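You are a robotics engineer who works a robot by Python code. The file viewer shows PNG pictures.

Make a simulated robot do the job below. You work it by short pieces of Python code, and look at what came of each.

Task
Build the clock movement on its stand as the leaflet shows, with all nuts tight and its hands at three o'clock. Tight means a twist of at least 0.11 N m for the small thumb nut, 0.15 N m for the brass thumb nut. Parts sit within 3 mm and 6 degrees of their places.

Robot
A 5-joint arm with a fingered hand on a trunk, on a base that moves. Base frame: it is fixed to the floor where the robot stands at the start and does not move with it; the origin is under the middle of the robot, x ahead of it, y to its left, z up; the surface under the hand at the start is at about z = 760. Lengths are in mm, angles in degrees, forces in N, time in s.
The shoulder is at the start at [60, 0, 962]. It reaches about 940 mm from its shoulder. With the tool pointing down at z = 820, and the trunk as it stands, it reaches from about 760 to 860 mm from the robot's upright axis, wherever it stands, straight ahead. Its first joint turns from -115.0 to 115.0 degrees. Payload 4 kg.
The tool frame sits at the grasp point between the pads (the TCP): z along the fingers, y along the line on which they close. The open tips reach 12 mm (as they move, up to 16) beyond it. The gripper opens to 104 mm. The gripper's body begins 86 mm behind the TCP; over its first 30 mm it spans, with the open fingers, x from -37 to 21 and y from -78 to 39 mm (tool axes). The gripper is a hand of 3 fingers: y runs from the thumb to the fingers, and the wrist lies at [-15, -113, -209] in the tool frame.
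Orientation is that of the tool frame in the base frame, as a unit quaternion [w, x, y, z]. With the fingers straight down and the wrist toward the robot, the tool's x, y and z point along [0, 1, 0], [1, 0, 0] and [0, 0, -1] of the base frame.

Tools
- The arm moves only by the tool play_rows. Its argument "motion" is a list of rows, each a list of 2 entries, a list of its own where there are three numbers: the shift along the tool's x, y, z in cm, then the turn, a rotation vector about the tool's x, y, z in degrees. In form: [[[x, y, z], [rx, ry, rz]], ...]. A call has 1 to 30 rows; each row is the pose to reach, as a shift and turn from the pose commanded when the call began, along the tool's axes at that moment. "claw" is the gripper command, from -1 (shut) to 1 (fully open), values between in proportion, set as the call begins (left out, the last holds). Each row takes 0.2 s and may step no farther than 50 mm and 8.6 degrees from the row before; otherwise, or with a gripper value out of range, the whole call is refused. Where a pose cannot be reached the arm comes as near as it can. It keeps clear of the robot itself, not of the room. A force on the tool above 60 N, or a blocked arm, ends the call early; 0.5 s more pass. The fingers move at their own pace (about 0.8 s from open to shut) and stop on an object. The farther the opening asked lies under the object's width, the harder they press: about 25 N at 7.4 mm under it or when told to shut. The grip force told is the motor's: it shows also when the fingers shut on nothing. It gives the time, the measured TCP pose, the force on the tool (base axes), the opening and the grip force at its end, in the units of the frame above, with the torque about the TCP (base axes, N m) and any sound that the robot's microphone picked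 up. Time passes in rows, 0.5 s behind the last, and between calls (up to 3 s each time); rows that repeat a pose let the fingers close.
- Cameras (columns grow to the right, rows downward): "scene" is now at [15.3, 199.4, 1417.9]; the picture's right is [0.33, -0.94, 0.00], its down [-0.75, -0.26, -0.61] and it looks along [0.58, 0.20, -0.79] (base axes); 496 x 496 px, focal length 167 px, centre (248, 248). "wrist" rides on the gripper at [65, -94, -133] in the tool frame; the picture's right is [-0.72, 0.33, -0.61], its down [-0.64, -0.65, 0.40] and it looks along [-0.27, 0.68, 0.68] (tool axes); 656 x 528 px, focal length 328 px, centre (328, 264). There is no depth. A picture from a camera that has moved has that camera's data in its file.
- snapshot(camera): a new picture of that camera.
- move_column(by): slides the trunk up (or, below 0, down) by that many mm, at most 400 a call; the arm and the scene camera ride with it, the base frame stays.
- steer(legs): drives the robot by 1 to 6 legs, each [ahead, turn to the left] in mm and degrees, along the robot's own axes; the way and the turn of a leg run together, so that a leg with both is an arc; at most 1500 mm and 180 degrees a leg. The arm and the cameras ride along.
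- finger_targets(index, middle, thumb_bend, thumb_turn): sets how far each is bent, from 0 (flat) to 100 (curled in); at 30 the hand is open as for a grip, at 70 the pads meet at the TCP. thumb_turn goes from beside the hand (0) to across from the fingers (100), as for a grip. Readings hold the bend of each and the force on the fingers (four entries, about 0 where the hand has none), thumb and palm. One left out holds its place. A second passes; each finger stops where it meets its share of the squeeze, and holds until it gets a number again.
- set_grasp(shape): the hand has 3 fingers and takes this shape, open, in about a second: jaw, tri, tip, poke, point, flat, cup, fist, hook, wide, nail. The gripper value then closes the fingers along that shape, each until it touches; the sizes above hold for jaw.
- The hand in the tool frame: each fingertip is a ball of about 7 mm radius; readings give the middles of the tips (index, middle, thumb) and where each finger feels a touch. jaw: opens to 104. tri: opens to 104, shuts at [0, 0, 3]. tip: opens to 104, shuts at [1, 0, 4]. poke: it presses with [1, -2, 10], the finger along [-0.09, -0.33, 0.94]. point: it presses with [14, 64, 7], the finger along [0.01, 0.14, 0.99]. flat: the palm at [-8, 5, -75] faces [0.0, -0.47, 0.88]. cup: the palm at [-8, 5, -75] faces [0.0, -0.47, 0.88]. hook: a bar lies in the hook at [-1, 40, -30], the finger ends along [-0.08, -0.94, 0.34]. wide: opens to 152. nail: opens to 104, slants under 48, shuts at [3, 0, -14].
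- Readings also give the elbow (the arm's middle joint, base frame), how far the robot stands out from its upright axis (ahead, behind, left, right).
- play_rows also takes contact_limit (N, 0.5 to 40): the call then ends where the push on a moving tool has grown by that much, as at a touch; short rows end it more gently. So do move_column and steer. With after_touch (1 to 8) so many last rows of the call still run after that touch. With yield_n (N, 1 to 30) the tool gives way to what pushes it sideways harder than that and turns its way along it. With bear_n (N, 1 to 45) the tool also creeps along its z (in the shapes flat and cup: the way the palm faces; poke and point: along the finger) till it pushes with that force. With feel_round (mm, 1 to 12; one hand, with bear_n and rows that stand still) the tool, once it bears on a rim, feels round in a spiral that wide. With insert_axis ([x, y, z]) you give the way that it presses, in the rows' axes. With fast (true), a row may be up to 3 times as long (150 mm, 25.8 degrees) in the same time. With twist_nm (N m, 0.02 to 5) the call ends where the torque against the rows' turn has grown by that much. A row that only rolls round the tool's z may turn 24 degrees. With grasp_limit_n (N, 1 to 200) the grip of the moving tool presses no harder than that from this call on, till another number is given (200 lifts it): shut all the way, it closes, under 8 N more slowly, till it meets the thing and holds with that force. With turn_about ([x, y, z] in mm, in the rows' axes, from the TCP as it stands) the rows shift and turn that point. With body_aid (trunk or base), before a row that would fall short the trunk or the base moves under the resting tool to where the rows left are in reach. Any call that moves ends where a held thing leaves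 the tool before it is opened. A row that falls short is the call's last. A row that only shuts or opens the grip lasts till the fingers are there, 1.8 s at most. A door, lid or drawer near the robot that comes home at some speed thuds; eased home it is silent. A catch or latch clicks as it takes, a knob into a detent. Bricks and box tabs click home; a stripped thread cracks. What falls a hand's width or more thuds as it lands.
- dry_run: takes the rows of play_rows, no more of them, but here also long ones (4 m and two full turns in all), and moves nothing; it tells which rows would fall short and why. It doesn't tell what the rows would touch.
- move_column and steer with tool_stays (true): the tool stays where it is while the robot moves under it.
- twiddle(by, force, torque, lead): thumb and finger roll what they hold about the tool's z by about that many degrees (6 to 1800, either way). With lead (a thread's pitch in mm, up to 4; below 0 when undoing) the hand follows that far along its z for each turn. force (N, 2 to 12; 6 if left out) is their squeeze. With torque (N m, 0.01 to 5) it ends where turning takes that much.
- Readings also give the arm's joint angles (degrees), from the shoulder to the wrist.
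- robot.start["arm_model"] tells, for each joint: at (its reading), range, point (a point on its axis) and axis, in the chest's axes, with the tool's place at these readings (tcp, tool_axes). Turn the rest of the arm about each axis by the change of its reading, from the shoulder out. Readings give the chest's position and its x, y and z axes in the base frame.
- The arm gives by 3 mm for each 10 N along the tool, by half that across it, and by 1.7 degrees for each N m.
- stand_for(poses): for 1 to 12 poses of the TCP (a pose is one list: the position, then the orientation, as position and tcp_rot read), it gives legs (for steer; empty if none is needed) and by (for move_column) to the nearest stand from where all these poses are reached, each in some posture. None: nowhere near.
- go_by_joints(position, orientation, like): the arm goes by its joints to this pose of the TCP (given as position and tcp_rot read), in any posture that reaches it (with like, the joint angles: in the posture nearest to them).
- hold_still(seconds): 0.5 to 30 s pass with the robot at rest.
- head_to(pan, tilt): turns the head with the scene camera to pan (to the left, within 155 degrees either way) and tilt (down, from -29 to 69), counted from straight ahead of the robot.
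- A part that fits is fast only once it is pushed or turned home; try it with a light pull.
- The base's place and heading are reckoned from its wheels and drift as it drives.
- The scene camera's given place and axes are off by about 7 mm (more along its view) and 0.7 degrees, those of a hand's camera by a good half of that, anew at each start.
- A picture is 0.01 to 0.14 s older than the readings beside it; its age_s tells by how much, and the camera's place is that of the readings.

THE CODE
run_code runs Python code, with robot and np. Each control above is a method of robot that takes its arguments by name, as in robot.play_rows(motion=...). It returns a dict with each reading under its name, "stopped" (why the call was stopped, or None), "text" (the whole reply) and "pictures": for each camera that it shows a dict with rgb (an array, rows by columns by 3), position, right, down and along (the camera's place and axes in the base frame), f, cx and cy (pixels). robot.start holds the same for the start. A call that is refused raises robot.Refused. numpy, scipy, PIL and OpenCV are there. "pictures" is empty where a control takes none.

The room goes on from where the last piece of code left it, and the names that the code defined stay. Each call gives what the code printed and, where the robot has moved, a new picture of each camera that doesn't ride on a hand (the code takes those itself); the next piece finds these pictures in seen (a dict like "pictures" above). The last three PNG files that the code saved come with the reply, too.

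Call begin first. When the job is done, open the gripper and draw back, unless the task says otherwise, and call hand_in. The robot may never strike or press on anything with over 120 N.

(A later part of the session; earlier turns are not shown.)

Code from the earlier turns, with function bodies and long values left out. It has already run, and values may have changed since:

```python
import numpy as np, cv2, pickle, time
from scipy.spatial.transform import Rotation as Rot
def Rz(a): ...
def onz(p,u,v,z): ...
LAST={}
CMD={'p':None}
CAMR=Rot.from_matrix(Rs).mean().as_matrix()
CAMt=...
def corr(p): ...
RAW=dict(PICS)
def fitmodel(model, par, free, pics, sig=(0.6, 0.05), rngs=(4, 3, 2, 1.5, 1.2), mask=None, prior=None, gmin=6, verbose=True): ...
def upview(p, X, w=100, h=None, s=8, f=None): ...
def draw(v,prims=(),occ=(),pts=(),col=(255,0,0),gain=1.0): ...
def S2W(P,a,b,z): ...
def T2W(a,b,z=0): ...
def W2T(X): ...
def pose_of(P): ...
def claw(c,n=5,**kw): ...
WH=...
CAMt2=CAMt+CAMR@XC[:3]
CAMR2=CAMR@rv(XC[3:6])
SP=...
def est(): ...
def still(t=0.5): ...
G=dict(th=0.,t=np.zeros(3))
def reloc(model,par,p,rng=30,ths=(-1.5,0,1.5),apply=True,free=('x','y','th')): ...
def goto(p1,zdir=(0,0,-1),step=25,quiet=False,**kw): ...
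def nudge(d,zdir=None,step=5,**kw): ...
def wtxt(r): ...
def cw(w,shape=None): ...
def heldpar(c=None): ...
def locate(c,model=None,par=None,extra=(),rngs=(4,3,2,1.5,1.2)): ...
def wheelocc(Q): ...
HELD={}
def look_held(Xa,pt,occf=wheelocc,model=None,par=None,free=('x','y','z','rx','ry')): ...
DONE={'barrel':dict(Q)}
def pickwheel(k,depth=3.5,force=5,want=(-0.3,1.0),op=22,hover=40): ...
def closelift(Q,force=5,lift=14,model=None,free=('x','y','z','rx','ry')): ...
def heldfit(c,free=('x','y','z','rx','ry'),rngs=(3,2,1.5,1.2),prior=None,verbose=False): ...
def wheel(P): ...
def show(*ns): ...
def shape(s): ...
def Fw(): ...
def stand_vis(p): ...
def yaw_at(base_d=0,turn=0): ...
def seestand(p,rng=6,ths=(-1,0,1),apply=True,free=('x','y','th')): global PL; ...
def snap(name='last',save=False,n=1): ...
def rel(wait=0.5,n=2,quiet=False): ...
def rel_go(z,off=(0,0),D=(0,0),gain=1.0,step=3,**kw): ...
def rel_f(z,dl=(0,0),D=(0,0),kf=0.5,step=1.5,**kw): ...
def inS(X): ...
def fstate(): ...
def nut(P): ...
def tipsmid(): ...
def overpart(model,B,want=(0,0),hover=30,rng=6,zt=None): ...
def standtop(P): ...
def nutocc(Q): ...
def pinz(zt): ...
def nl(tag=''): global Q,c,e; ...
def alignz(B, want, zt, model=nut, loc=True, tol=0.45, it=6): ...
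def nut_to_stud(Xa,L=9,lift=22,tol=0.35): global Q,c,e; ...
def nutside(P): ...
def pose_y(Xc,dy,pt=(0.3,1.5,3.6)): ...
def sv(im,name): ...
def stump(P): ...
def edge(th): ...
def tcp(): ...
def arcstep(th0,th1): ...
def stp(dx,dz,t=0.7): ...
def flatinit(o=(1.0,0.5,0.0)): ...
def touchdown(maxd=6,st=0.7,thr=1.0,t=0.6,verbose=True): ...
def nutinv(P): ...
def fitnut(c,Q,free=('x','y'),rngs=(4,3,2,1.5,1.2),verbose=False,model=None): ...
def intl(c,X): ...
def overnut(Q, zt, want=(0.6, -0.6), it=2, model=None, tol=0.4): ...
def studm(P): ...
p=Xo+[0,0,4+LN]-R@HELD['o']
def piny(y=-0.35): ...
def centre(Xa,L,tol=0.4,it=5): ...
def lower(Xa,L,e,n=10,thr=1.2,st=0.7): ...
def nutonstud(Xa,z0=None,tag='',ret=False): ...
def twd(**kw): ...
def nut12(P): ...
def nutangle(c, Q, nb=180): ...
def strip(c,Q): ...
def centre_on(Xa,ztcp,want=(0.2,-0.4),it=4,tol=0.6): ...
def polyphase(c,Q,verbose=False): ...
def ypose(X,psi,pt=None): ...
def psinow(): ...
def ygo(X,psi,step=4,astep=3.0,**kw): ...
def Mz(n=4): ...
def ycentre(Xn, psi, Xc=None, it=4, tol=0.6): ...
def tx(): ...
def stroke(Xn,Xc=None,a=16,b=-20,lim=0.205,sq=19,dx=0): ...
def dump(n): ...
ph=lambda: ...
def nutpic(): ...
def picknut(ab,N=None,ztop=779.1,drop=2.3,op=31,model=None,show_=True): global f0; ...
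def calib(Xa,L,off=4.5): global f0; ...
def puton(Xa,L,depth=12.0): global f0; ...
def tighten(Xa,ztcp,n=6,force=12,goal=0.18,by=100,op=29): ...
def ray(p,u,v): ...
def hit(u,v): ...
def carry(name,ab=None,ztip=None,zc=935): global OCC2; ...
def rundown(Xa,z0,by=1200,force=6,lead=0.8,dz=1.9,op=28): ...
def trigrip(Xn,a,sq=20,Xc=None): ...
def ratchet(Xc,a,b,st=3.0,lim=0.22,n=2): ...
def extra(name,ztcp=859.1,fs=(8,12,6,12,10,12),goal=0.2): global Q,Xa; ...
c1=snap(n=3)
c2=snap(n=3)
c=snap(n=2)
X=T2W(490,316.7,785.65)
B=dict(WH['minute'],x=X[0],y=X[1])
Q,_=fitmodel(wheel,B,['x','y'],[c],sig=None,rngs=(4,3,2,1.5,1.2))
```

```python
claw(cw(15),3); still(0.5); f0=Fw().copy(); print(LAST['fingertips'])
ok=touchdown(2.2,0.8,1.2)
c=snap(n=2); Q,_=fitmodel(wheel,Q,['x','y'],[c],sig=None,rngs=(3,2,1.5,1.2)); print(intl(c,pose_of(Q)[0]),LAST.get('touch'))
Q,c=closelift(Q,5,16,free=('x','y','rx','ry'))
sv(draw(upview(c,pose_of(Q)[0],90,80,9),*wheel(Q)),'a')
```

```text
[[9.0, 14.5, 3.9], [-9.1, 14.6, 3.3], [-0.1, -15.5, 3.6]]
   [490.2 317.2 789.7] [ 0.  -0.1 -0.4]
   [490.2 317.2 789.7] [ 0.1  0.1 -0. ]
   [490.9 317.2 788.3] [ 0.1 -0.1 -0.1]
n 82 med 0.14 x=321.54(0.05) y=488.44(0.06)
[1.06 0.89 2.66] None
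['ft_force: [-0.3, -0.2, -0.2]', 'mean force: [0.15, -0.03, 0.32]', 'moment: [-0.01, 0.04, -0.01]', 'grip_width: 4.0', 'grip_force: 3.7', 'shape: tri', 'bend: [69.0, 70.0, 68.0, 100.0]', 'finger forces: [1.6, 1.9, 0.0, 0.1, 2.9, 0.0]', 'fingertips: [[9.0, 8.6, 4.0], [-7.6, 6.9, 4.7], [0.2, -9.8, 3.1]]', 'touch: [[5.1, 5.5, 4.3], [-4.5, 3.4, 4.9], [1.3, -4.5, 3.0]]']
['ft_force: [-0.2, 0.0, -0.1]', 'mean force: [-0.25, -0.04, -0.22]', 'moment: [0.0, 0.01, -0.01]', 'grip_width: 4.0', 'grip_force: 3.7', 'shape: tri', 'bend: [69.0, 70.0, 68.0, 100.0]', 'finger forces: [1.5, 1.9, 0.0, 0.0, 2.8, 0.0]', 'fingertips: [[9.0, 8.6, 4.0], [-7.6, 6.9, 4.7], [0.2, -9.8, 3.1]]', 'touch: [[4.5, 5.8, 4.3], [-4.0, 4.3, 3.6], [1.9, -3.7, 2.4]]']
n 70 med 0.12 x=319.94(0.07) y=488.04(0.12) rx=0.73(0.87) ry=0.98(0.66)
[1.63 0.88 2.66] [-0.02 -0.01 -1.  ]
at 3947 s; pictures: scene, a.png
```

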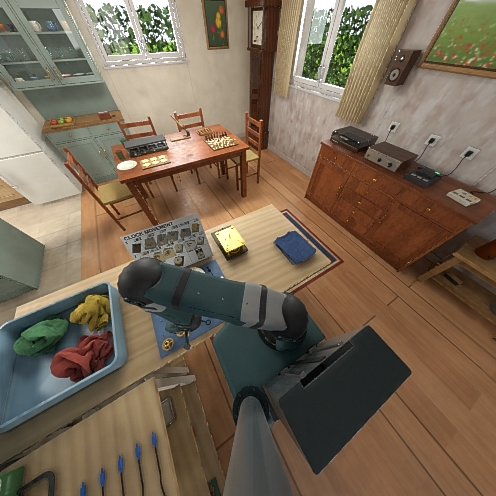

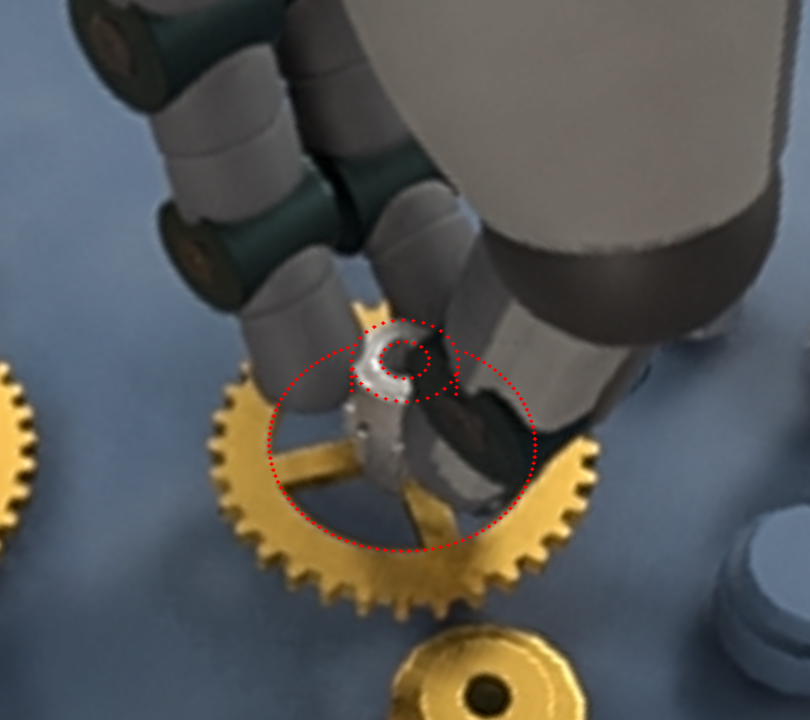

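```python
Q2=heldfit(c,('x','y','z','rx','ry'),prior=dict(x=2,y=2,z=2,rx=3,ry=3),verbose=True); print(HELD['o'])
pinz(3.0)
LM=18.3
XM=S2W(SP,0.2,33.45,861)
goto(np.r_[est()[0][:2],860],step=15,quiet=True)
goto(T2W(680,50,940),step=30,quiet=True)
goto(np.r_[XM[:2],940],step=30,quiet=True); still(0.6)
c=snap(n=3); OCC2=wheelocc(heldpar(c)); reloc(standtop,SP,c,rng=6,ths=(0,),free=('x','y')); CMD['p']=None; OCC2=[]
KWW=dict(occf=wheelocc,model=standtop,par=SP,free=('x','y','rx','ry'))
c,Q,e=look_held(XM,[0,0,-LM],**KWW)
v=upview(c,XM,140,120,6); sv(draw(v,*standtop(SP),pts=[XM]),'a')
v=upview(c,XM-[0,0,6],30,30,20); sv(draw(v,*standtop(SP),pts=[XM]),'b')
```

```text
n 70 med 0.10 x=320.01(0.37) y=488.11(0.37) z=801.55(0.66) rx=0.70(0.91) ry=1.09(0.84)
[1.57 0.96 2.79]
n 175 med 0.35 x=845.47(0.05) y=214.37(0.05)
shift [ 1.34 -1.62  0.  ] 0.00
 off(T) [ 3.19 -3.31 55.22] tilt(T) [ 1.73 -0.25] th -85.5 held [1.7  0.88 3.  ] loc [0.07 0.18 0.42] 174 med 0.11
at 3955 s; pictures: scene, a.png, b.png
```

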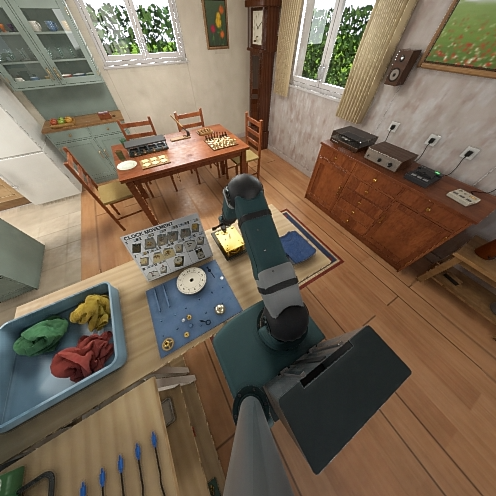

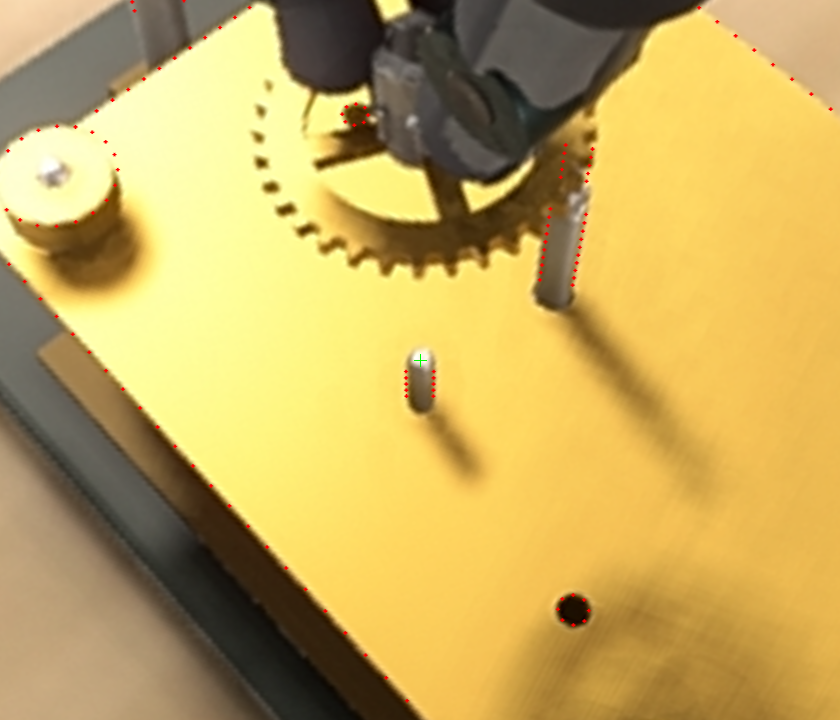

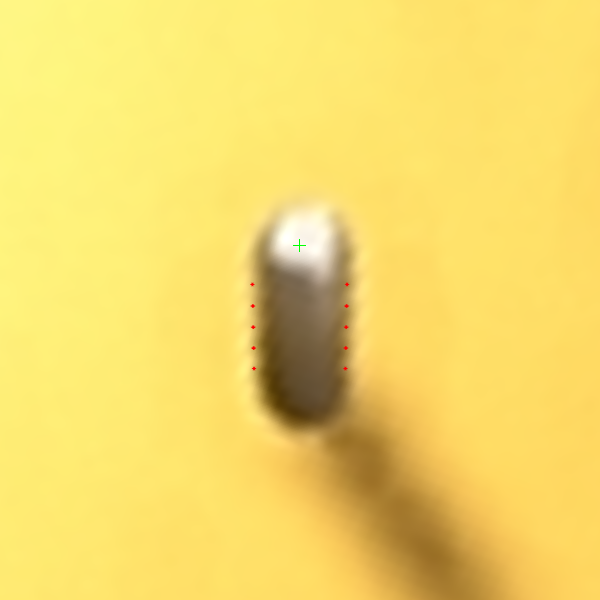

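```python
XM[2]=861.7
KW=KWW
nudge(np.r_[-e[:2],0],step=4)
nudge([0,0,-(e[2]-12)],step=10,contact_limit=3); CMD['p']=None
c,Q,e=look_held(XM,[0,0,-LM],**KW)
nudge(np.r_[-e[:2],-(e[2]-3.5)],step=4)
def puton(Xa,L,depth=12.0,thr=1.2,fine=-2.5):
    global f0
    c,Q,e=centre(Xa,L,tol=0.5,it=4)
    still(0.8); f0=Fw().copy()
    for i in range(45):
        st=0.8 if e[2]>fine else (2.0 if e[2]>-depth+2.5 else 0.9)
        if e[2]>2.5: st=max(st,e[2]-2.5)
        F=Fw()-f0; d=-0.5*e[:2]
        if e[2]<-3 and np.linalg.norm(F[:2])>1.2: d=0.25*T2W(F[0],F[1],0)[:2]
        nudge(np.r_[d,-st],step=2); still(0.5); c,Q,e=look_held(Xa,[0,0,-L],**KW); F=Fw()-f0; print('   F',F.round(2))
        if F[2]>thr:
            still(1.0); F=Fw()-f0
            if F[2]>0.8*thr: break
        if np.linalg.norm(F[:2])>4 or e[2]<-depth-1.5: break
    return c,Q,e
c,Q,e=puton(XM,LM,depth=17.1,thr=1.0)
sv(draw(upview(c,XM,80,70,10),*wheel(Q),pts=[XM]),'a')
```

```text
off(T) [-0.29  2.05 11.93] tilt(T) [ 2.38 -1.72] th -85.4 held [1.52 0.92 3.  ] loc [-0.07  0.66 -0.12] 133 med 0.13
 off(T) [0.75 1.73 2.62] tilt(T) [ 2.97 -1.41] th -85.4 held [1.61 1.08 3.  ] loc [-0.2  -0.02  0.26] 128 med 0.16
 off(T) [-0.89  0.32  3.5 ] tilt(T) [ 2.54 -0.91] th -85.4 held [1.63 1.01 3.  ] loc [-0.32  0.93  0.12] 136 med 0.17
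 off(T) [-0.11 -0.15  4.07] tilt(T) [ 2.86 -1.28] th -85.4 held [1.61 1.05 3.  ] loc [-0.91  0.43 -0.22] 134 med 0.16
 off(T) [-0.8   0.48  2.2 ] tilt(T) [ 3.04 -1.33] th -85.4 held [1.61 1.12 3.  ] loc [-0.17  0.03  0.84] 134 med 0.16
   F [ 0.22  0.03 -0.36]
 off(T) [-0.65  0.53  1.74] tilt(T) [ 3.43 -1.2 ] th -85.4 held [1.66 1.2  3.  ] loc [0.16 0.14 1.07] 132 med 0.21
   F [ 0.15  0.03 -0.39]
 off(T) [ 0.21 -0.04  1.24] tilt(T) [ 3.25 -0.97] th -85.4 held [1.65 1.21 3.  ] loc [-0.29  0.72  0.05] 132 med 0.20
   F [ 0.53 -0.2  -0.42]
 off(T) [0.35 0.03 0.08] tilt(T) [ 2.69 -1.06] th -85.4 held [1.59 1.1  3.  ] loc [-0.64  0.33  0.59] 130 med 0.17
   F [ 0.26 -0.4  -0.43]
 off(T) [ 0.38  0.27 -0.95] tilt(T) [ 2.74 -2.1 ] th -85.5 held [1.47 1.04 3.  ] loc [ 0.08  0.68 -0.15] 129 med 0.13
   F [0.22 0.27 0.16]
 off(T) [-0.22  0.26 -2.02] tilt(T) [ 3.32 -3.96] th -85.4 held [1.48 1.06 3.  ] loc [-0.02  0.45  0.07] 130 med 0.18
   F [-0.64  0.21  0.28]
 off(T) [-0.42  0.28 -3.15] tilt(T) [ 3.88 -3.82] th -85.4 held [1.45 1.04 3.  ] loc [-0.49  0.36  0.26] 131 med 0.17
   F [-0.22  0.2  -0.24]
 off(T) [-0.51  0.49 -4.56] tilt(T) [ 3.38 -5.24] th -85.4 held [1.44 1.12 3.  ] loc [0.04 0.25 0.35] 133 med 0.12
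   F [-0.14  0.19  0.15]
 off(T) [-0.34  0.53 -7.05] tilt(T) [ 4.92 -5.21] th -85.5 held [1.52 1.12 3.  ] loc [-0.02  0.09  0.38] 130 med 0.22
   F [-0.55  0.38 -0.12]
 off(T) [-0.41  0.76 -8.22] tilt(T) [ 5.54 -7.09] th -85.5 held [1.54 1.35 3.  ] loc [-0.64  0.3  -0.04] 130 med 0.22
   F [-0.42  0.64  0.43]
 off(T) [-0.42  0.83 -9.96] tilt(T) [ 5.84 -7.68] th -85.5 held [1.23 1.02 3.  ] loc [-0.61  0.93 -0.21] 128 med 0.26
   F [-0.58  0.42  1.37]
at 3982 s; pictures: scene, a.png
```

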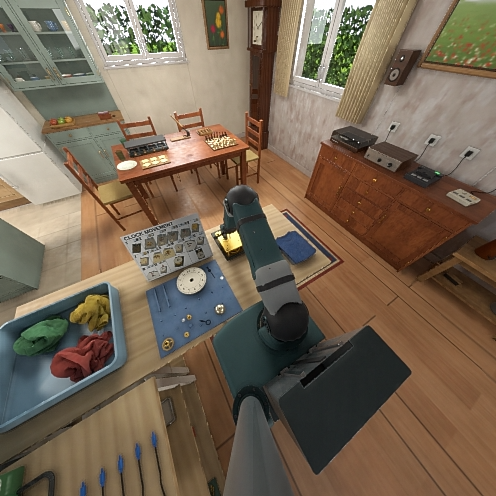

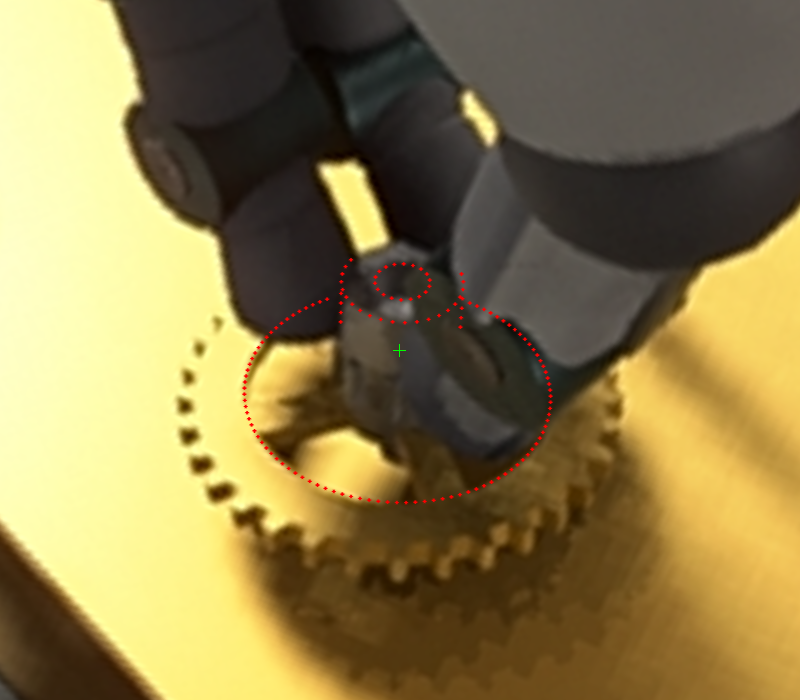

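```python
def downtop(Xa,L,depth,thr=1.2,n=25,st0=1.5):
    for i in range(n):
        c,Q,e=look_held(Xa,[0,0,0],**KW); F=Fw()-f0; zb=e[2]-L; print('   zb %.1f'%zb,'F',F.round(2))
        big=np.linalg.norm(e[:2])>0.9
        if F[2]>thr and not big:
            still(1.0); F=Fw()-f0
            if F[2]>0.8*thr: break
        if np.linalg.norm(F)>5 or zb<-depth-1.5: break
        st=0 if big and i%3<2 else (st0 if zb>-depth+2.5 else 0.8)
        nudge(np.r_[-0.6*e[:2],-st],step=2); still(0.5)
    return c,Q,e
c,Q,e=downtop(XM,LM,17.1)
sv(draw(upview(c,XM,80,70,10),*wheel(Q),pts=[XM]),'a')
```

```text
off(T) [ 1.52 -1.62  7.98] tilt(T) [ 6.04 -7.69] th -85.4 held [1.24 1.07 3.  ] loc [-0.57  0.91 -0.27] 128 med 0.26
   zb -10.3 F [-0.89  0.68  0.46]
 off(T) [ 0.7  -0.95  7.66] tilt(T) [ 4.49 -4.95] th -85.4 held [1.37 0.99 3.  ] loc [-0.88  0.76 -0.27] 126 med 0.19
   zb -10.6 F [-0.04 -0.02 -0.38]
 off(T) [-0.01 -0.42  8.52] tilt(T) [ 2.32 -4.22] th -85.4 held [1.42 1.01 3.  ] loc [-0.53  0.93  0.01] 130 med 0.23
   zb -9.8 F [ 0.19 -0.11 -0.18]
 off(T) [ 0.13 -0.33  6.38] tilt(T) [ 3.13 -3.51] th -85.4 held [1.47 1.07 3.  ] loc [-0.33  0.67 -0.25] 130 med 0.22
   zb -11.9 F [ 0.36 -0.17  0.17]
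 off(T) [ 0.39 -0.21  4.77] tilt(T) [ 4.3  -2.95] th -85.4 held [1.58 1.2  3.  ] loc [-0.78  0.9  -0.3 ] 127 med 0.15
   zb -13.5 F [ 0.25 -0.32 -0.32]
 off(T) [ 0.52 -0.14  3.57] tilt(T) [ 4.65 -2.9 ] th -85.4 held [1.64 1.24 3.  ] loc [-0.8   0.88 -0.03] 126 med 0.13
   zb -14.7 F [-0.   -0.32 -0.08]
 off(T) [-0.1   0.17  3.19] tilt(T) [ 3.35 -2.08] th -85.4 held [1.44 1.23 3.  ] loc [-0.46  0.72  0.24] 129 med 0.18
   zb -15.1 F [ 0.34  0.18 -0.37]
 off(T) [-0.1  0.1  2.1] tilt(T) [ 2.9 -2.6] th -85.4 held [1.32 1.13 3.  ] loc [-0.6   0.9  -0.36] 127 med 0.18
   zb -16.2 F [ 0.34 -0.07 -0.17]
 off(T) [0.1  0.24 2.07] tilt(T) [ 3.77 -2.47] th -85.4 held [1.52 1.31 3.  ] loc [-0.58  0.92 -0.38] 127 med 0.21
   zb -16.2 F [ 0.85 -0.36 -0.17]
 off(T) [-0.39  0.5   0.98] tilt(T) [ 1.56 -0.91] th -85.4 held [1.53 1.33 3.  ] loc [-0.69  1.13 -0.24] 127 med 0.23
   zb -17.3 F [-0.08 -0.53  0.63]
 off(T) [0.33 0.13 1.1 ] tilt(T) [ 1.45 -1.69] th -85.4 held [1.59 1.18 3.  ] loc [-0.48  0.96  0.47] 129 med 0.18
   zb -17.2 F [-0.22  0.08  0.75]
 off(T) [ 0.4  -0.01  0.61] tilt(T) [ 0.73 -1.6 ] th -85.4 held [1.4  1.37 3.  ] loc [-0.62  0.95  0.47] 126 med 0.18
   zb -17.7 F [ 0.17 -0.04  1.59]
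at 3999 s; pictures: scene, a.png
```

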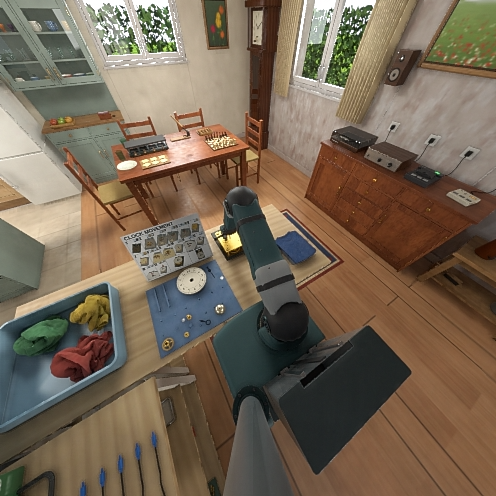

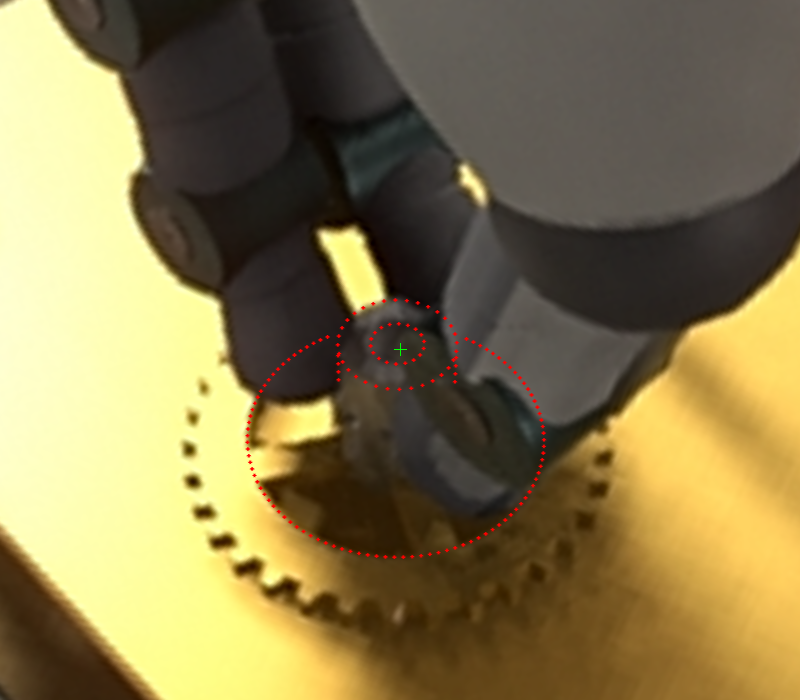

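```python
def letgo(k,Q,Xa,op=15,up=70,model=None,free=('x','y','z','rx','ry')):
    model=model or wheel
    claw(cw(op),5); r=nudge([0,0,16],step=4,contact_limit=3)
    if not r['stopped']: nudge([0,0,up-16],step=12,contact_limit=4)
    still(0.6); c=snap(n=3); locate(c,standtop,SP,extra=wheelocc(Q) if 'L' in Q else ())
    Q,cs=fitmodel(model,dict(Q,rx=0,ry=0),list(free),[c],sig=None,rngs=(3,2,1.5,1.2))
    print(k,'rest',W2T(pose_of(Q)[0]-Xa*[1,1,0])); DONE[k]=dict(Q)
    return Q,c
Q,c=letgo('minute',Q,XM)
sv(draw(upview(c,XM,90,80,9),*wheel(Q),pts=[XM]),'a')
OCCM=wheelocc(Q)
goto(T2W(680,50,935),step=35,quiet=True)
goto(T2W(545,255,890),step=35,quiet=True)
Q,p=pickwheel('cannon',depth=4,op=19)
print(intl(p,pose_of(Q)[0]),Fw(),wtxt(LAST))
sv(draw(upview(p,pose_of(Q)[0]-[0,0,10],75,70,10),*wheel(Q)),'b')
```

```text
n 153 med 0.14 x=832.95(0.28) y=244.29(0.12) z=863.81(0.57) rx=0.09(0.33) ry=0.21(0.32)
minute rest [ -0.62   0.6  863.81]
n 62 med 0.18 x=389.80(0.10) y=455.47(0.07)
moved [-0.36 -1.52  0.  ]
 part in tool [-0.84  1.48 14.59] med 0.14
 part in tool [-0.33  1.73 -4.26] med 0.15
[-0.33  1.73 -4.26] [ 0.02 -0.11 -0.31] ['ft_force: [-0.3, -0.1, -0.3]', 'mean force: [0.06, -0.09, -0.31]', 'moment: [0.0, -0.01, 0.0]', 'grip_width: 18.7', 'grip_force: 0.0', 'shape: tri', 'bend: [62.0, 63.0, 63.0, 100.0]', 'finger forces: [0.0, 0.1, 0.1, 0.0, 0.1, 0.0]', 'fingertips: [[8.7, 15.6, 3.4], [-8.3, 16.6, 3.8], [0.0, -16.9, 3.3]]']
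at 4016 s; pictures: scene, a.png, b.png
```

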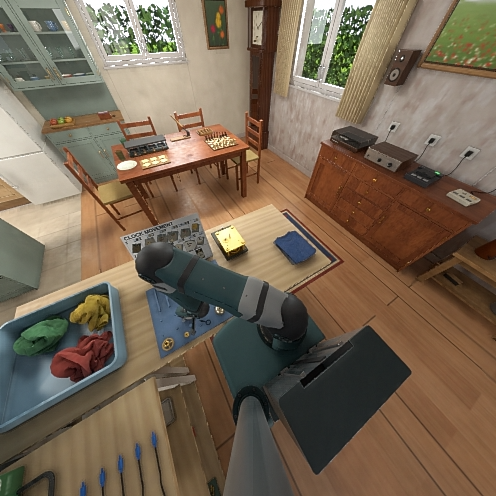

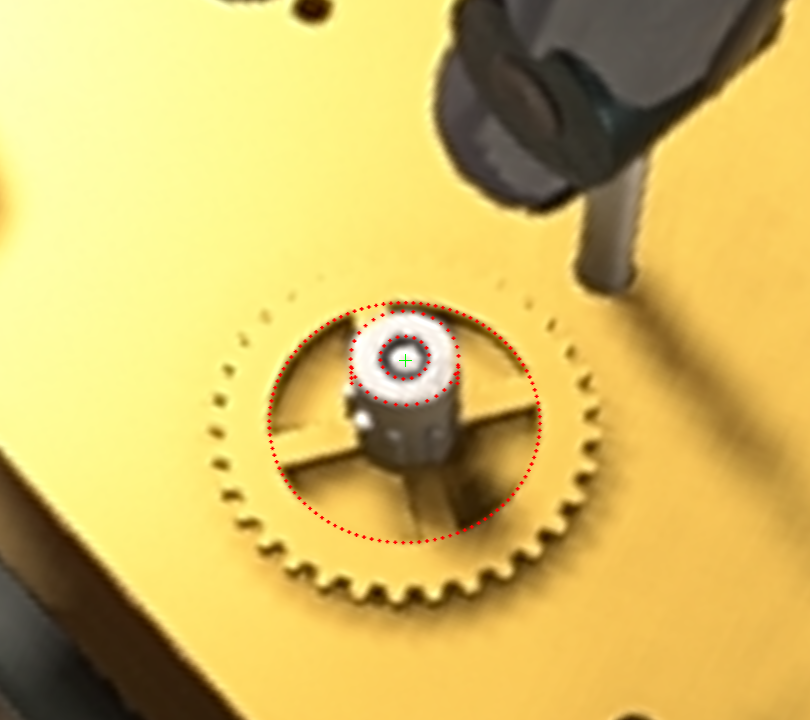

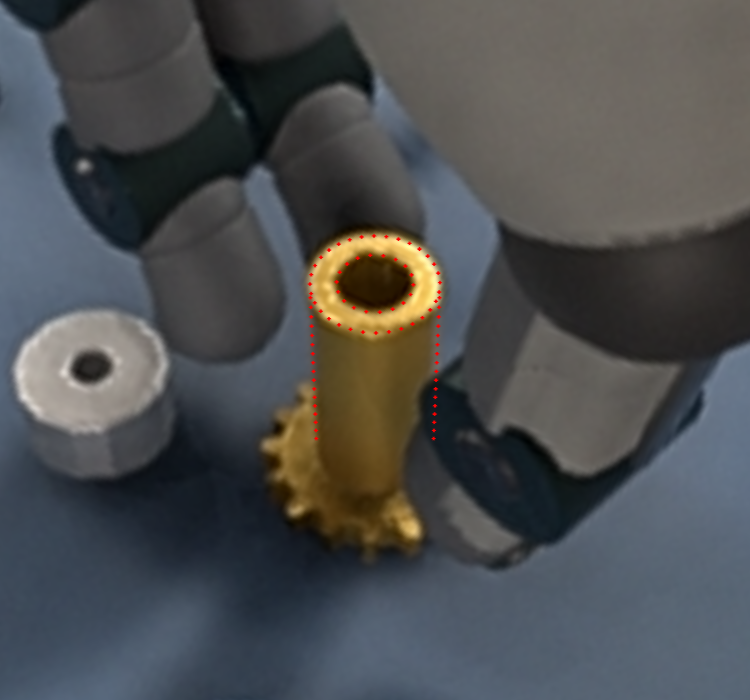

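```python
Q,c=closelift(Q,5,18,free=('x','y','rx','ry'))
im0=draw(upview(c,pose_of(Q)[0]-[0,0,12],50,60,9),*wheel(Q))
ft=np.array(LAST['fingertips'])[:,:2]
def circum(P):
    A=2*(P[1:]-P[0]); b=(P[1:]**2).sum(1)-(P[0]**2).sum(); return np.linalg.solve(A,b)
print('circum',circum(ft))
LC=30.7
XC=S2W(SP,0,0,892.9)
goto(np.r_[est()[0][:2],880],step=15,quiet=True)
goto(T2W(680,50,960),step=30,quiet=True)
goto(np.r_[XC[:2],955],step=30,quiet=True); still(0.6)
c=snap(n=3); OCC2=wheelocc(heldpar(c))+OCCM; reloc(standtop,SP,c,rng=6,ths=(0,),free=('x','y')); CMD['p']=None; OCC2=list(OCCM)
c,Q,e=look_held(XC,[0,0,-LC],**KW)
v=upview(c,XC+[0,0,10],60,110,9); sv(draw(v,*standtop(SP),pts=[XC]),'a'); sv(np.hstack([im0,draw(upview(c,pose_of(Q)[0]-[0,0,12],50,60,9),*wheel(Q))]),'b')
```

```text
['ft_force: [0.5, -0.3, 0.1]', 'mean force: [0.09, 0.04, 0.17]', 'moment: [-0.01, -0.01, -0.02]', 'grip_width: 3.1', 'grip_force: 4.7', 'shape: tri', 'bend: [70.0, 68.0, 67.0, 100.0]', 'finger forces: [3.3, 3.1, 0.1, 0.1, 5.0, 0.0]', 'fingertips: [[9.0, 6.3, 4.3], [-7.8, 8.8, 4.2], [-0.7, -10.5, 2.9]]', 'touch: [[5.0, 3.8, 3.8], [-4.9, 5.0, 3.2], [0.6, -4.8, 3.5]]']
['ft_force: [0.2, -0.6, -0.2]', 'mean force: [0.14, -0.04, -0.44]', 'moment: [0.03, -0.01, -0.01]', 'grip_width: 3.1', 'grip_force: 5.2', 'shape: tri', 'bend: [69.0, 69.0, 68.0, 100.0]', 'finger forces: [2.7, 3.3, 0.0, 0.1, 4.3, 0.0]', 'fingertips: [[9.0, 6.3, 4.3], [-9.2, 8.9, 3.9], [0.2, -10.2, 3.3]]', 'touch: [[4.6, 4.5, 4.5], [-5.1, 4.9, 3.3], [-0.2, -4.1, 3.5]]']
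n 48 med 0.12 x=390.84(0.08) y=456.41(0.08) rx=-1.91(0.80) ry=-1.24(0.90)
[-1.09  2.44 -4.2 ] [ 0.03  0.02 -1.  ]
circum [-1.03  1.06]
Traceback (most recent call last):
  File "code363", line 12, in <module>
    c=snap(n=3); OCC2=wheelocc(heldpar(c))+OCCM; reloc(standtop,SP,c,rng=6,ths=(0,),free=('x','y')); CMD['p']=None; OCC2=list(OCCM)
  File "code245", line 8, in snap
    p=_snap0(name,save,n)
  File "code17", line 4, in corr
    R0=camR(p); q=dict(p); q.update(mkcam(p['position']+R0@XC[:3],R0@rv(XC[3:6]))); return q
                                                                     ~~^^^^^^^^^
ValueError: Expected `rot_vec` to have shape (3,) or (N, 3), got (0,)
at 4029 s; pictures: scene
```

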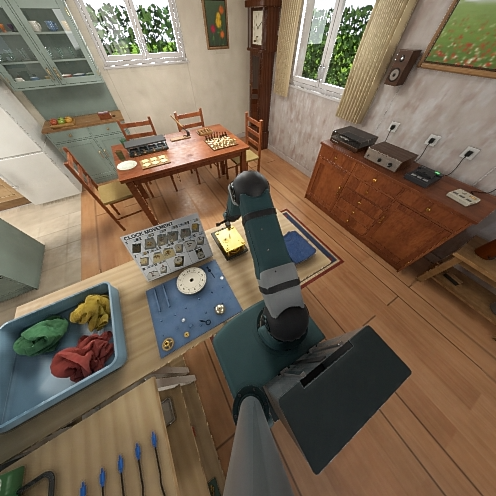

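```python
XARB=XC.copy()
for n in ['corr','toolof','_snap0','onz','mkcam','camR','rv']:
    print('-----',n); show(n)
import types
mine=['ST','PP','XM','LM','LC','LN','ex','ey','edge','cen','nn','sv','tcp','strip','stroke','lower','centre','carry','calib','extra','hit','ray','dump','tx','ph','ft','n_','S','R','P','X','XC','ca','cb','c1','c2','nt','Rh','stp','twd','intl','Mz','re','tips','m','v1','v2','va','vb','X3','N3','Xn','Xc','Xo','out','vals','B','circum','ZST','XFL','Qs']
def names(co):
    s=set(co.co_names)
    for k in co.co_consts:
        if isinstance(k,types.CodeType): s|=names(k)
    return s
for k,f in list(globals().items()):
    if isinstance(f,types.FunctionType) and f.__code__.co_filename.startswith('code'):
        num=int(f.__code__.co_filename[4:])
        if num<285:
            u=names(f.__code__)&set(mine)
            if u: print(k,num,u)
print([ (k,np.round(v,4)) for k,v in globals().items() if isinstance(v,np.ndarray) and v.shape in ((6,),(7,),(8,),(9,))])
```

```text
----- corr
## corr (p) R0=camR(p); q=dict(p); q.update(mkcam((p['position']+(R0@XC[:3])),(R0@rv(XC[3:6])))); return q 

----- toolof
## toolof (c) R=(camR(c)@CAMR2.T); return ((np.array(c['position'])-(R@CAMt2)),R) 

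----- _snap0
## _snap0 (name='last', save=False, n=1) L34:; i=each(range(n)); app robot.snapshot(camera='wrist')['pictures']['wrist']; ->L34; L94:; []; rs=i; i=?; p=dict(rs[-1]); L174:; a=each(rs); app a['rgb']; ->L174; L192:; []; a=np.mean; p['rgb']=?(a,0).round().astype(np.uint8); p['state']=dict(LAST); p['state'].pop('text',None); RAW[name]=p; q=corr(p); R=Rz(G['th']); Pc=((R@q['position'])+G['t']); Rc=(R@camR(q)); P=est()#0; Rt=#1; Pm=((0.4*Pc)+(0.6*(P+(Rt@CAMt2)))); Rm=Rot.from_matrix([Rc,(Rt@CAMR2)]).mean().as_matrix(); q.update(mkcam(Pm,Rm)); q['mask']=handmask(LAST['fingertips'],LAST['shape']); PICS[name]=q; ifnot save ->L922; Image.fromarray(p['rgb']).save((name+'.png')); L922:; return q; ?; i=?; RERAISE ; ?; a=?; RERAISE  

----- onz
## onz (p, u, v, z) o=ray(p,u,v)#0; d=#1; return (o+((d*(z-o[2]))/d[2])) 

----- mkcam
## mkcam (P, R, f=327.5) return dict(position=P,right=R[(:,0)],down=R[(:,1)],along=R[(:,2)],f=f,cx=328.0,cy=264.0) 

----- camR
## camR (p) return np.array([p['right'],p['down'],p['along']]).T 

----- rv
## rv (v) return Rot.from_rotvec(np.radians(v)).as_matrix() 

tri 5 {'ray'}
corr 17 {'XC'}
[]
at 4029 s; pictures: none, as the robot has not moved
```

```python
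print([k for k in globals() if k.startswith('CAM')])
def ray(p,u,v):
    d=p['along']+p['right']*(u-p['cx'])/p['f']+p['down']*(v-p['cy'])/p['f']; return np.array(p['position'],float),d/np.linalg.norm(d)
print(CAMt,CAMt2)
XC=np.r_[CAMR.T@(CAMt2-CAMt),np.degrees(Rot.from_matrix(CAMR.T@CAMR2).as_rotvec())]; print(XC)
for k,f in list(globals().items()):
    if isinstance(f,types.FunctionType) and f.__code__.co_filename.startswith('code'):
        u=names(f.__code__)&set(mine)
        if u: print(k,f.__code__.co_filename,u,end=' | ')
c=snap(n=3)
p=RAW['last']; q=corr(p); Pc=Rz(G['th'])@q['position']+G['t']; print(Pc-(est()[0]+est()[1]@CAMt2))
```

```text
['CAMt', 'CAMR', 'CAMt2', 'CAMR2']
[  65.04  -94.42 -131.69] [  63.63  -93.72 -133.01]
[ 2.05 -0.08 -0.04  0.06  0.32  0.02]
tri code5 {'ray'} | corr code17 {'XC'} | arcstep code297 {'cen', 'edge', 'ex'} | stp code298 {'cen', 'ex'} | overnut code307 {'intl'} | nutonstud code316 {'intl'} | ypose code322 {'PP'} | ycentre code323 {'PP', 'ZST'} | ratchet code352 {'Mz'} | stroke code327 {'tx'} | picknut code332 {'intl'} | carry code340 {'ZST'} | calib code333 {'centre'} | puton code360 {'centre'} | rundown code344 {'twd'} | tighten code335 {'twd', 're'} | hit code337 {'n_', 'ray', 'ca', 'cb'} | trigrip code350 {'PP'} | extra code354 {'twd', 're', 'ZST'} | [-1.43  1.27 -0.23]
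at 4029 s; pictures: none, as the robot has not moved
```

```python
print(onz(c,300,300,844.6), onz.__code__.co_filename)
c=snap(n=3); OCC2=wheelocc(heldpar(c))+OCCM; reloc(standtop,SP,c,rng=6,ths=(0,),free=('x','y')); CMD['p']=None; OCC2=list(OCCM)
c,Q,e=look_held(XARB,[0,0,-LC],**KW)
v=upview(c,XARB+[0,0,0],50,90,10); sv(draw(v,*standtop(SP),pts=[XARB,XARB-[0,0,15],XARB-[0,0,18]]),'a'); sv(np.hstack([im0,draw(upview(c,pose_of(Q)[0]-[0,0,12],50,60,9),*wheel(Q))]),'b')
```

```text
[944.4 208.1 844.6] <string>
n 223 med 0.43 x=848.63(0.05) y=212.72(0.04)
shift [-0.89  1.15  0.  ] 0.00
 off(T) [ 1.35 -2.5  34.65] tilt(T) [1.46 1.62] th -78.4 held [-1.32  1.88 -4.2 ] loc [ 0.3  -0.16 -1.01] 221 med 0.24
at 4030 s; pictures: scene, a.png, b.png
```

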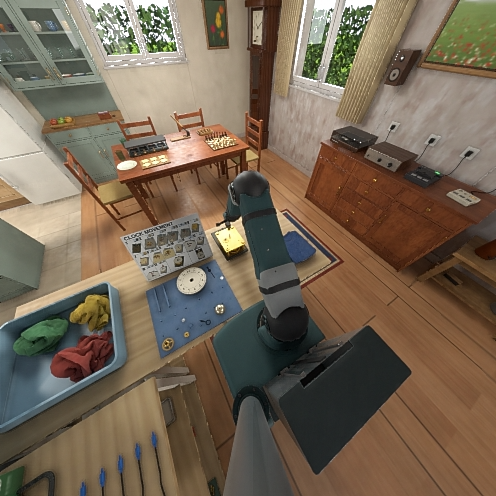

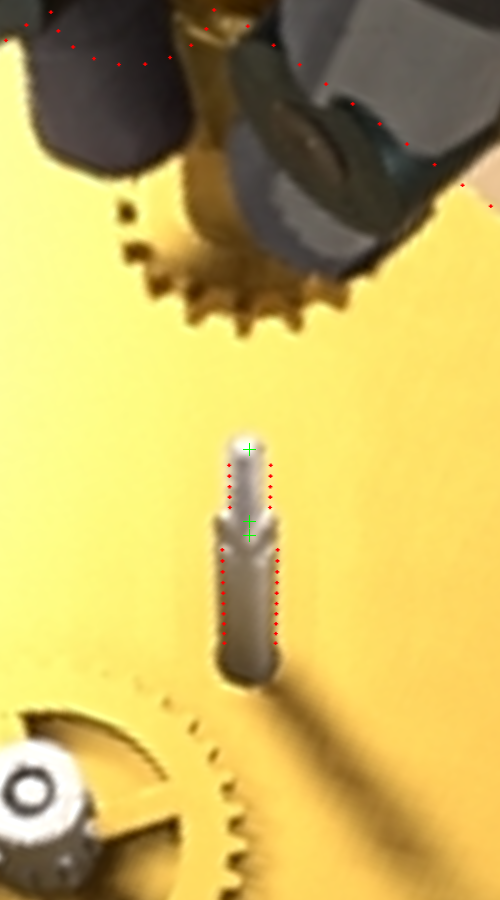

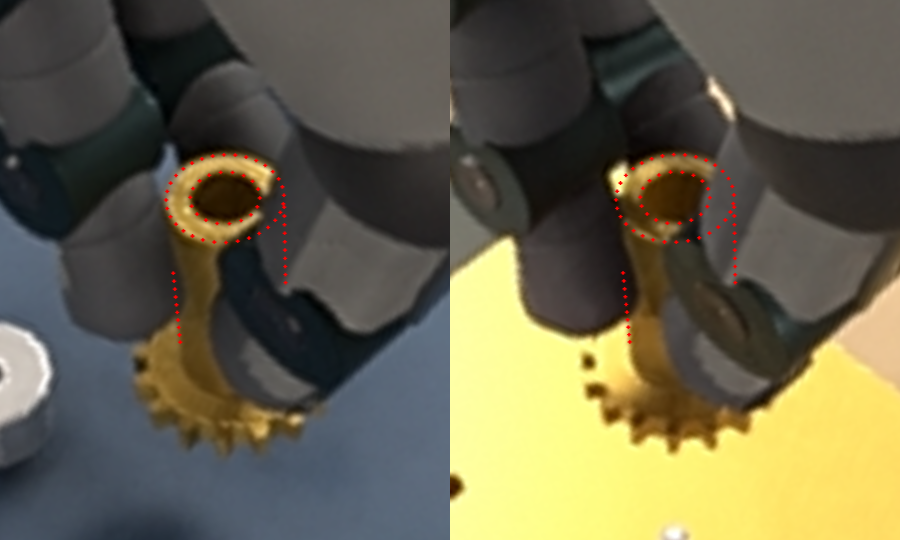

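```python
for k,f in list(globals().items()):
    if isinstance(f,types.FunctionType) and not f.__code__.co_filename.startswith('code') and f.__globals__ is globals():
        u=names(f.__code__)&set(mine)
        if u: print(k,u,end=' | ')
pinz(-4.9)
XARB=XARB+T2W(0.1,0.25,0)
c,Q,e=look_held(XARB,[0,0,-LC],**KW)
nudge(np.r_[-e[:2],-(e[2]-10)],step=8,contact_limit=3); CMD['p']=None
c,Q,e=look_held(XARB,[0,0,-LC],**KW)
nudge(np.r_[-e[:2],-(e[2]-3.5)],step=4)
c,Q,e=centre(XARB,LC,tol=0.6,it=3)
im0=draw(upview(c,XARB+[0,0,10],50,60,9),*wheel(Q),pts=[XARB])
still(0.8); f0=Fw().copy()
for i in range(8):
    nudge(np.r_[-0.5*e[:2],-1.5],step=2); still(0.5); c,Q,e=look_held(XARB,[0,0,-LC],**KW); F=Fw()-f0; print('   F',F.round(2))
    if F[2]>1.0 or e[2]<-5: break
sv(np.hstack([im0,draw(upview(c,XARB+[0,0,10],50,60,9),*wheel(Q),pts=[XARB])]),'a')
```

```text
onz {'ray'} | overlay {'sv'} |  off(T) [ 0.5  -2.07 35.45] tilt(T) [2.03 1.23] th -78.4 held [-0.97  1.38 -4.9 ] loc [ 0.26 -0.16 -0.96] 220 med 0.22
 off(T) [-1.34  2.37 10.84] tilt(T) [1.2  0.91] th -78.2 held [-1.15  1.26 -4.9 ] loc [ 0.58 -0.19 -0.16] 207 med 0.28
 off(T) [-1.21 -0.36  3.96] tilt(T) [2.31 1.65] th -78.3 held [-0.74  1.7  -4.9 ] loc [ 0.21  0.12 -0.69] 208 med 0.17
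 off(T) [-0.15 -0.3   3.89] tilt(T) [3.35 2.43] th -78.2 held [-0.71  1.75 -4.9 ] loc [ 0.79 -0.18  0.07] 195 med 0.22
 off(T) [0.59 0.44 2.71] tilt(T) [2.15 1.16] th -78.3 held [-0.6   1.75 -4.9 ] loc [ 0.67  0.22 -0.5 ] 200 med 0.21
   F [ 0.05 -0.1  -0.12]
 off(T) [ 0.7  -1.05  1.12] tilt(T) [2.65 1.28] th -78.3 held [-0.65  1.75 -4.9 ] loc [ 1.21 -0.31 -0.43] 200 med 0.14
   F [ 0.58 -0.1  -0.18]
 off(T) [-0.2  -0.84  0.03] tilt(T) [2.77 1.97] th -78.3 held [-0.59  1.75 -4.9 ] loc [ 0.44  0.09 -0.55] 201 med 0.15
   F [ 0.42 -0.11  0.07]
 off(T) [ 0.16 -0.28 -1.11] tilt(T) [3.12 1.51] th -78.2 held [-1.26  1.81 -4.9 ] loc [ 0.94 -0.03 -0.88] 195 med 0.23
   F [ 0.35 -0.05 -0.05]
 off(T) [ 0.15  0.74 -2.36] tilt(T) [1.65 0.88] th -78.3 held [-0.95  1.78 -4.9 ] loc [ 0.57  0.32 -0.54] 194 med 0.16
   F [ 0.07 -0.03 -0.03]
 off(T) [ 0.16  0.72 -4.58] tilt(T) [1.48 0.96] th -78.3 held [-0.95  1.8  -4.9 ] loc [ 0.43 -0.05 -0.48] 195 med 0.14
   F [ 0.28  0.46 -0.36]
 off(T) [ 1.43  0.89 -6.76] tilt(T) [1.91 0.06] th -78.3 held [-0.65  2.26 -4.9 ] loc [ 0.48  0.16 -0.48] 191 med 0.26
   F [ 0.32  0.14 -0.13]
at 4047 s; pictures: scene, a.png
```

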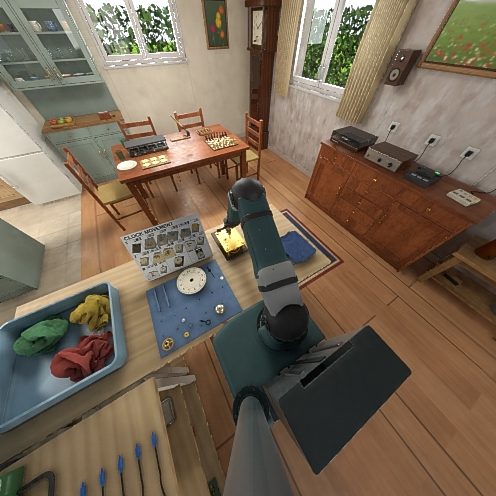

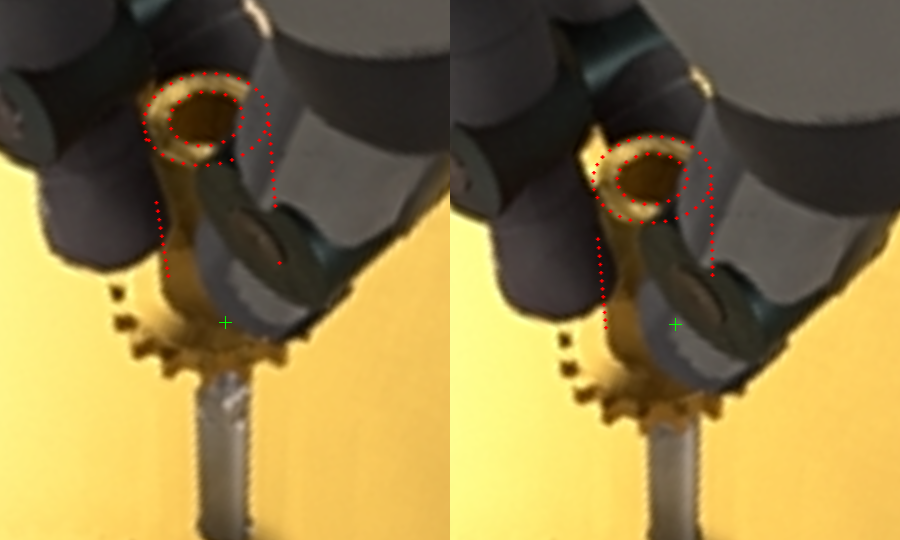

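```python
c,Q,e=downtop(XARB,LC,48.3,thr=1.3,n=40,st0=2.2)
sv(draw(upview(c,XARB-[0,0,25],80,70,10),*wheel(Q),pts=[XARB]),'a')
```

```text
off(T) [ 2.49  0.92 23.88] tilt(T) [2.04 0.04] th -78.3 held [-0.63  2.28 -4.9 ] loc [ 0.52  0.17 -0.53] 191 med 0.26
   zb -6.8 F [-0.25  0.16 -0.26]
 off(T) [ 1.24  0.53 24.57] tilt(T) [1.88 0.18] th -78.3 held [-0.64  2.25 -4.9 ] loc [ 0.66 -0.37  0.25] 194 med 0.21
   zb -6.1 F [ 0.05 -0.42 -0.2 ]
 off(T) [ 0.93 -0.26 24.44] tilt(T) [1.85 0.36] th -78.3 held [-0.61  2.25 -4.9 ] loc [ 1.    0.17 -0.44] 196 med 0.23
   zb -6.3 F [-0.17 -0.06 -0.25]
 off(T) [-0.18  0.27 21.79] tilt(T) [ 2.23 -0.16] th -78.3 held [-0.65  2.31 -4.9 ] loc [ 1.21 -0.14 -0.17] 197 med 0.22
   zb -8.9 F [ 0.4  -0.14  0.04]
 off(T) [-0.52 -0.52 19.38] tilt(T) [2.25 0.03] th -78.4 held [-0.63  2.3  -4.9 ] loc [ 0.94  0.33 -0.21] 199 med 0.25
   zb -11.3 F [ 0.15 -0.13 -0.06]
 off(T) [ 0.06  0.47 17.78] tilt(T) [2.32 0.02] th -78.3 held [-0.62  2.31 -4.9 ] loc [ 0.36  0.52 -0.09] 194 med 0.20
   zb -12.9 F [-0.08 -0.05 -0.2 ]
 off(T) [-0.03 -1.13 15.98] tilt(T) [ 1.31 -0.57] th -78.2 held [-1.48  2.44 -4.89] loc [ 1.04 -0.33  0.34] 190 med 0.21
   zb -14.7 F [ 0.68  0.37 -0.74]
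 off(T) [-0.73 -0.69 14.88] tilt(T) [0.81 1.02] th -78.3 held [-1.41  2.39 -4.89] loc [ 0.99 -0.03 -0.15] 190 med 0.23
   zb -15.8 F [ 1.11 -1.01 -0.07]
 off(T) [ 0.08  0.22 14.85] tilt(T) [1.05 1.91] th -78.3 held [-1.05  2.48 -4.9 ] loc [ 0.09  0.1  -0.3 ] 190 med 0.18
   zb -15.9 F [ 0.36 -0.67  0.18]
 off(T) [-0.79 -0.65 13.29] tilt(T) [2.52 0.69] th -78.3 held [-1.21  1.93 -4.9 ] loc [ 0.47 -0.37 -0.18] 187 med 0.19
   zb -17.4 F [ 0.99  0.42 -0.1 ]
 off(T) [ 0.89 -0.06 13.14] tilt(T) [ 2.72 -0.51] th -78.3 held [-1.01  2.07 -4.9 ] loc [ 0.7  -0.03 -0.03] 187 med 0.27
   zb -17.6 F [ 0.37 -0.28 -0.15]
 off(T) [ 0.15  1.11 10.98] tilt(T) [2.17 0.85] th -78.2 held [-0.5  2.  -4.9] loc [1.07 0.23 0.38] 181 med 0.26
   zb -19.7 F [ 0.67 -1.32  0.33]
 off(T) [-0.41  0.38  8.24] tilt(T) [1.09 1.65] th -78.3 held [-0.71  1.96 -4.9 ] loc [ 0.35  0.18 -0.67] 183 med 0.21
   zb -22.5 F [ 0.35 -0.45 -0.31]
 off(T) [ 0.17 -0.23  5.86] tilt(T) [4.6 0.1] th -78.3 held [-0.87  2.32 -4.9 ] loc [ 0.78 -0.53 -0.18] 179 med 0.24
   zb -24.8 F [ 0.38 -0.08 -0.19]
 off(T) [-0.17 -0.21  3.23] tilt(T) [5.89 0.01] th -78.3 held [-0.95  2.4  -4.9 ] loc [ 0.28  0.04 -0.48] 174 med 0.42
   zb -27.5 F [ 0.5   0.19 -0.24]
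 off(T) [-0.05 -0.2   1.6 ] tilt(T) [5.95 1.05] th -78.3 held [-0.95  2.32 -4.9 ] loc [ 1.04  0.19 -0.08] 173 med 0.30
   zb -29.1 F [ 0.15 -0.09 -0.32]
 off(T) [ 0.45 -0.16 -0.19] tilt(T) [6.59 0.63] th -78.2 held [-0.93  2.47 -4.9 ] loc [1.5  0.56 0.37] 171 med 0.14
   zb -30.9 F [ 0.29 -0.23 -0.4 ]
 off(T) [ 0.32  0.24 -1.82] tilt(T) [6.48 0.55] th -78.3 held [-0.31  3.07 -4.9 ] loc [ 1.27 -0.01 -0.29] 172 med 0.08
   zb -32.5 F [ 1.87  0.03 -0.02]
 off(T) [ 0.65  0.09 -3.89] tilt(T) [ 4.39 -1.11] th -78.3 held [-0.44  3.43 -4.89] loc [0.63 0.38 0.06] 172 med 0.28
   zb -34.6 F [ 1.33 -0.1  -0.04]
 off(T) [ 0.41 -0.06 -5.93] tilt(T) [ 4.08 -1.72] th -78.3 held [-0.67  3.57 -4.89] loc [1.16 0.   0.15] 172 med 0.36
   zb -36.6 F [ 2.69 -0.78  0.39]
 off(T) [ 0.83 -0.1  -8.73] tilt(T) [ 3.4  -0.65] th -78.3 held [-0.57  3.62 -4.89] loc [0.82 0.29 0.48] 172 med 0.38
   zb -39.4 F [ 0.76 -0.06 -0.25]
 off(T) [  0.38   0.04 -10.87] tilt(T) [ 2.46 -2.53] th -78.3 held [-0.66  3.76 -4.89] loc [1.22 0.13 0.64] 168 med 0.49
   zb -41.6 F [ 3.02 -0.58  0.22]
 off(T) [ -0.62  -0.22 -13.14] tilt(T) [ 2.12 -2.58] th -78.3 held [-0.96  3.15 -4.89] loc [ 0.77 -0.04  0.43] 165 med 0.18
   zb -43.8 F [4.08 0.83 1.28]
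 off(T) [ -0.68  -0.15 -15.39] tilt(T) [ 2.22 -2.79] th -78.3 held [-1.11  3.11 -4.89] loc [1.3  0.42 0.1 ] 171 med 0.12
   zb -46.1 F [ 3.53 -1.19  0.68]
 off(T) [ -0.12   0.38 -16.63] tilt(T) [ 3.24 -1.37] th -78.3 held [-0.91  2.89 -4.9 ] loc [ 0.99  0.08 -0.18] 167 med 0.23
   zb -47.3 F [ 1.24 -1.79  0.21]
 off(T) [  0.04   0.24 -16.91] tilt(T) [ 3.06 -1.27] th -78.4 held [-0.81  3.04 -4.9 ] loc [ 0.66  0.38 -0.4 ] 167 med 0.20
   zb -47.6 F [ 2.28 -1.05  0.36]
 off(T) [  0.11  -0.01 -17.69] tilt(T) [ 2.3  -0.77] th -78.3 held [-0.63  3.44 -4.89] loc [ 1.03 -0.68  0.28] 167 med 0.17
   zb -48.4 F [3.6  0.44 0.78]
 off(T) [  0.59  -0.04 -17.85] tilt(T) [2.43 0.01] th -78.4 held [-0.71  3.62 -4.89] loc [ 1.07 -0.57  0.54] 168 med 0.22
   zb -48.6 F [ 2.58 -0.77  1.74]
at 4093 s; pictures: scene, a.png
```

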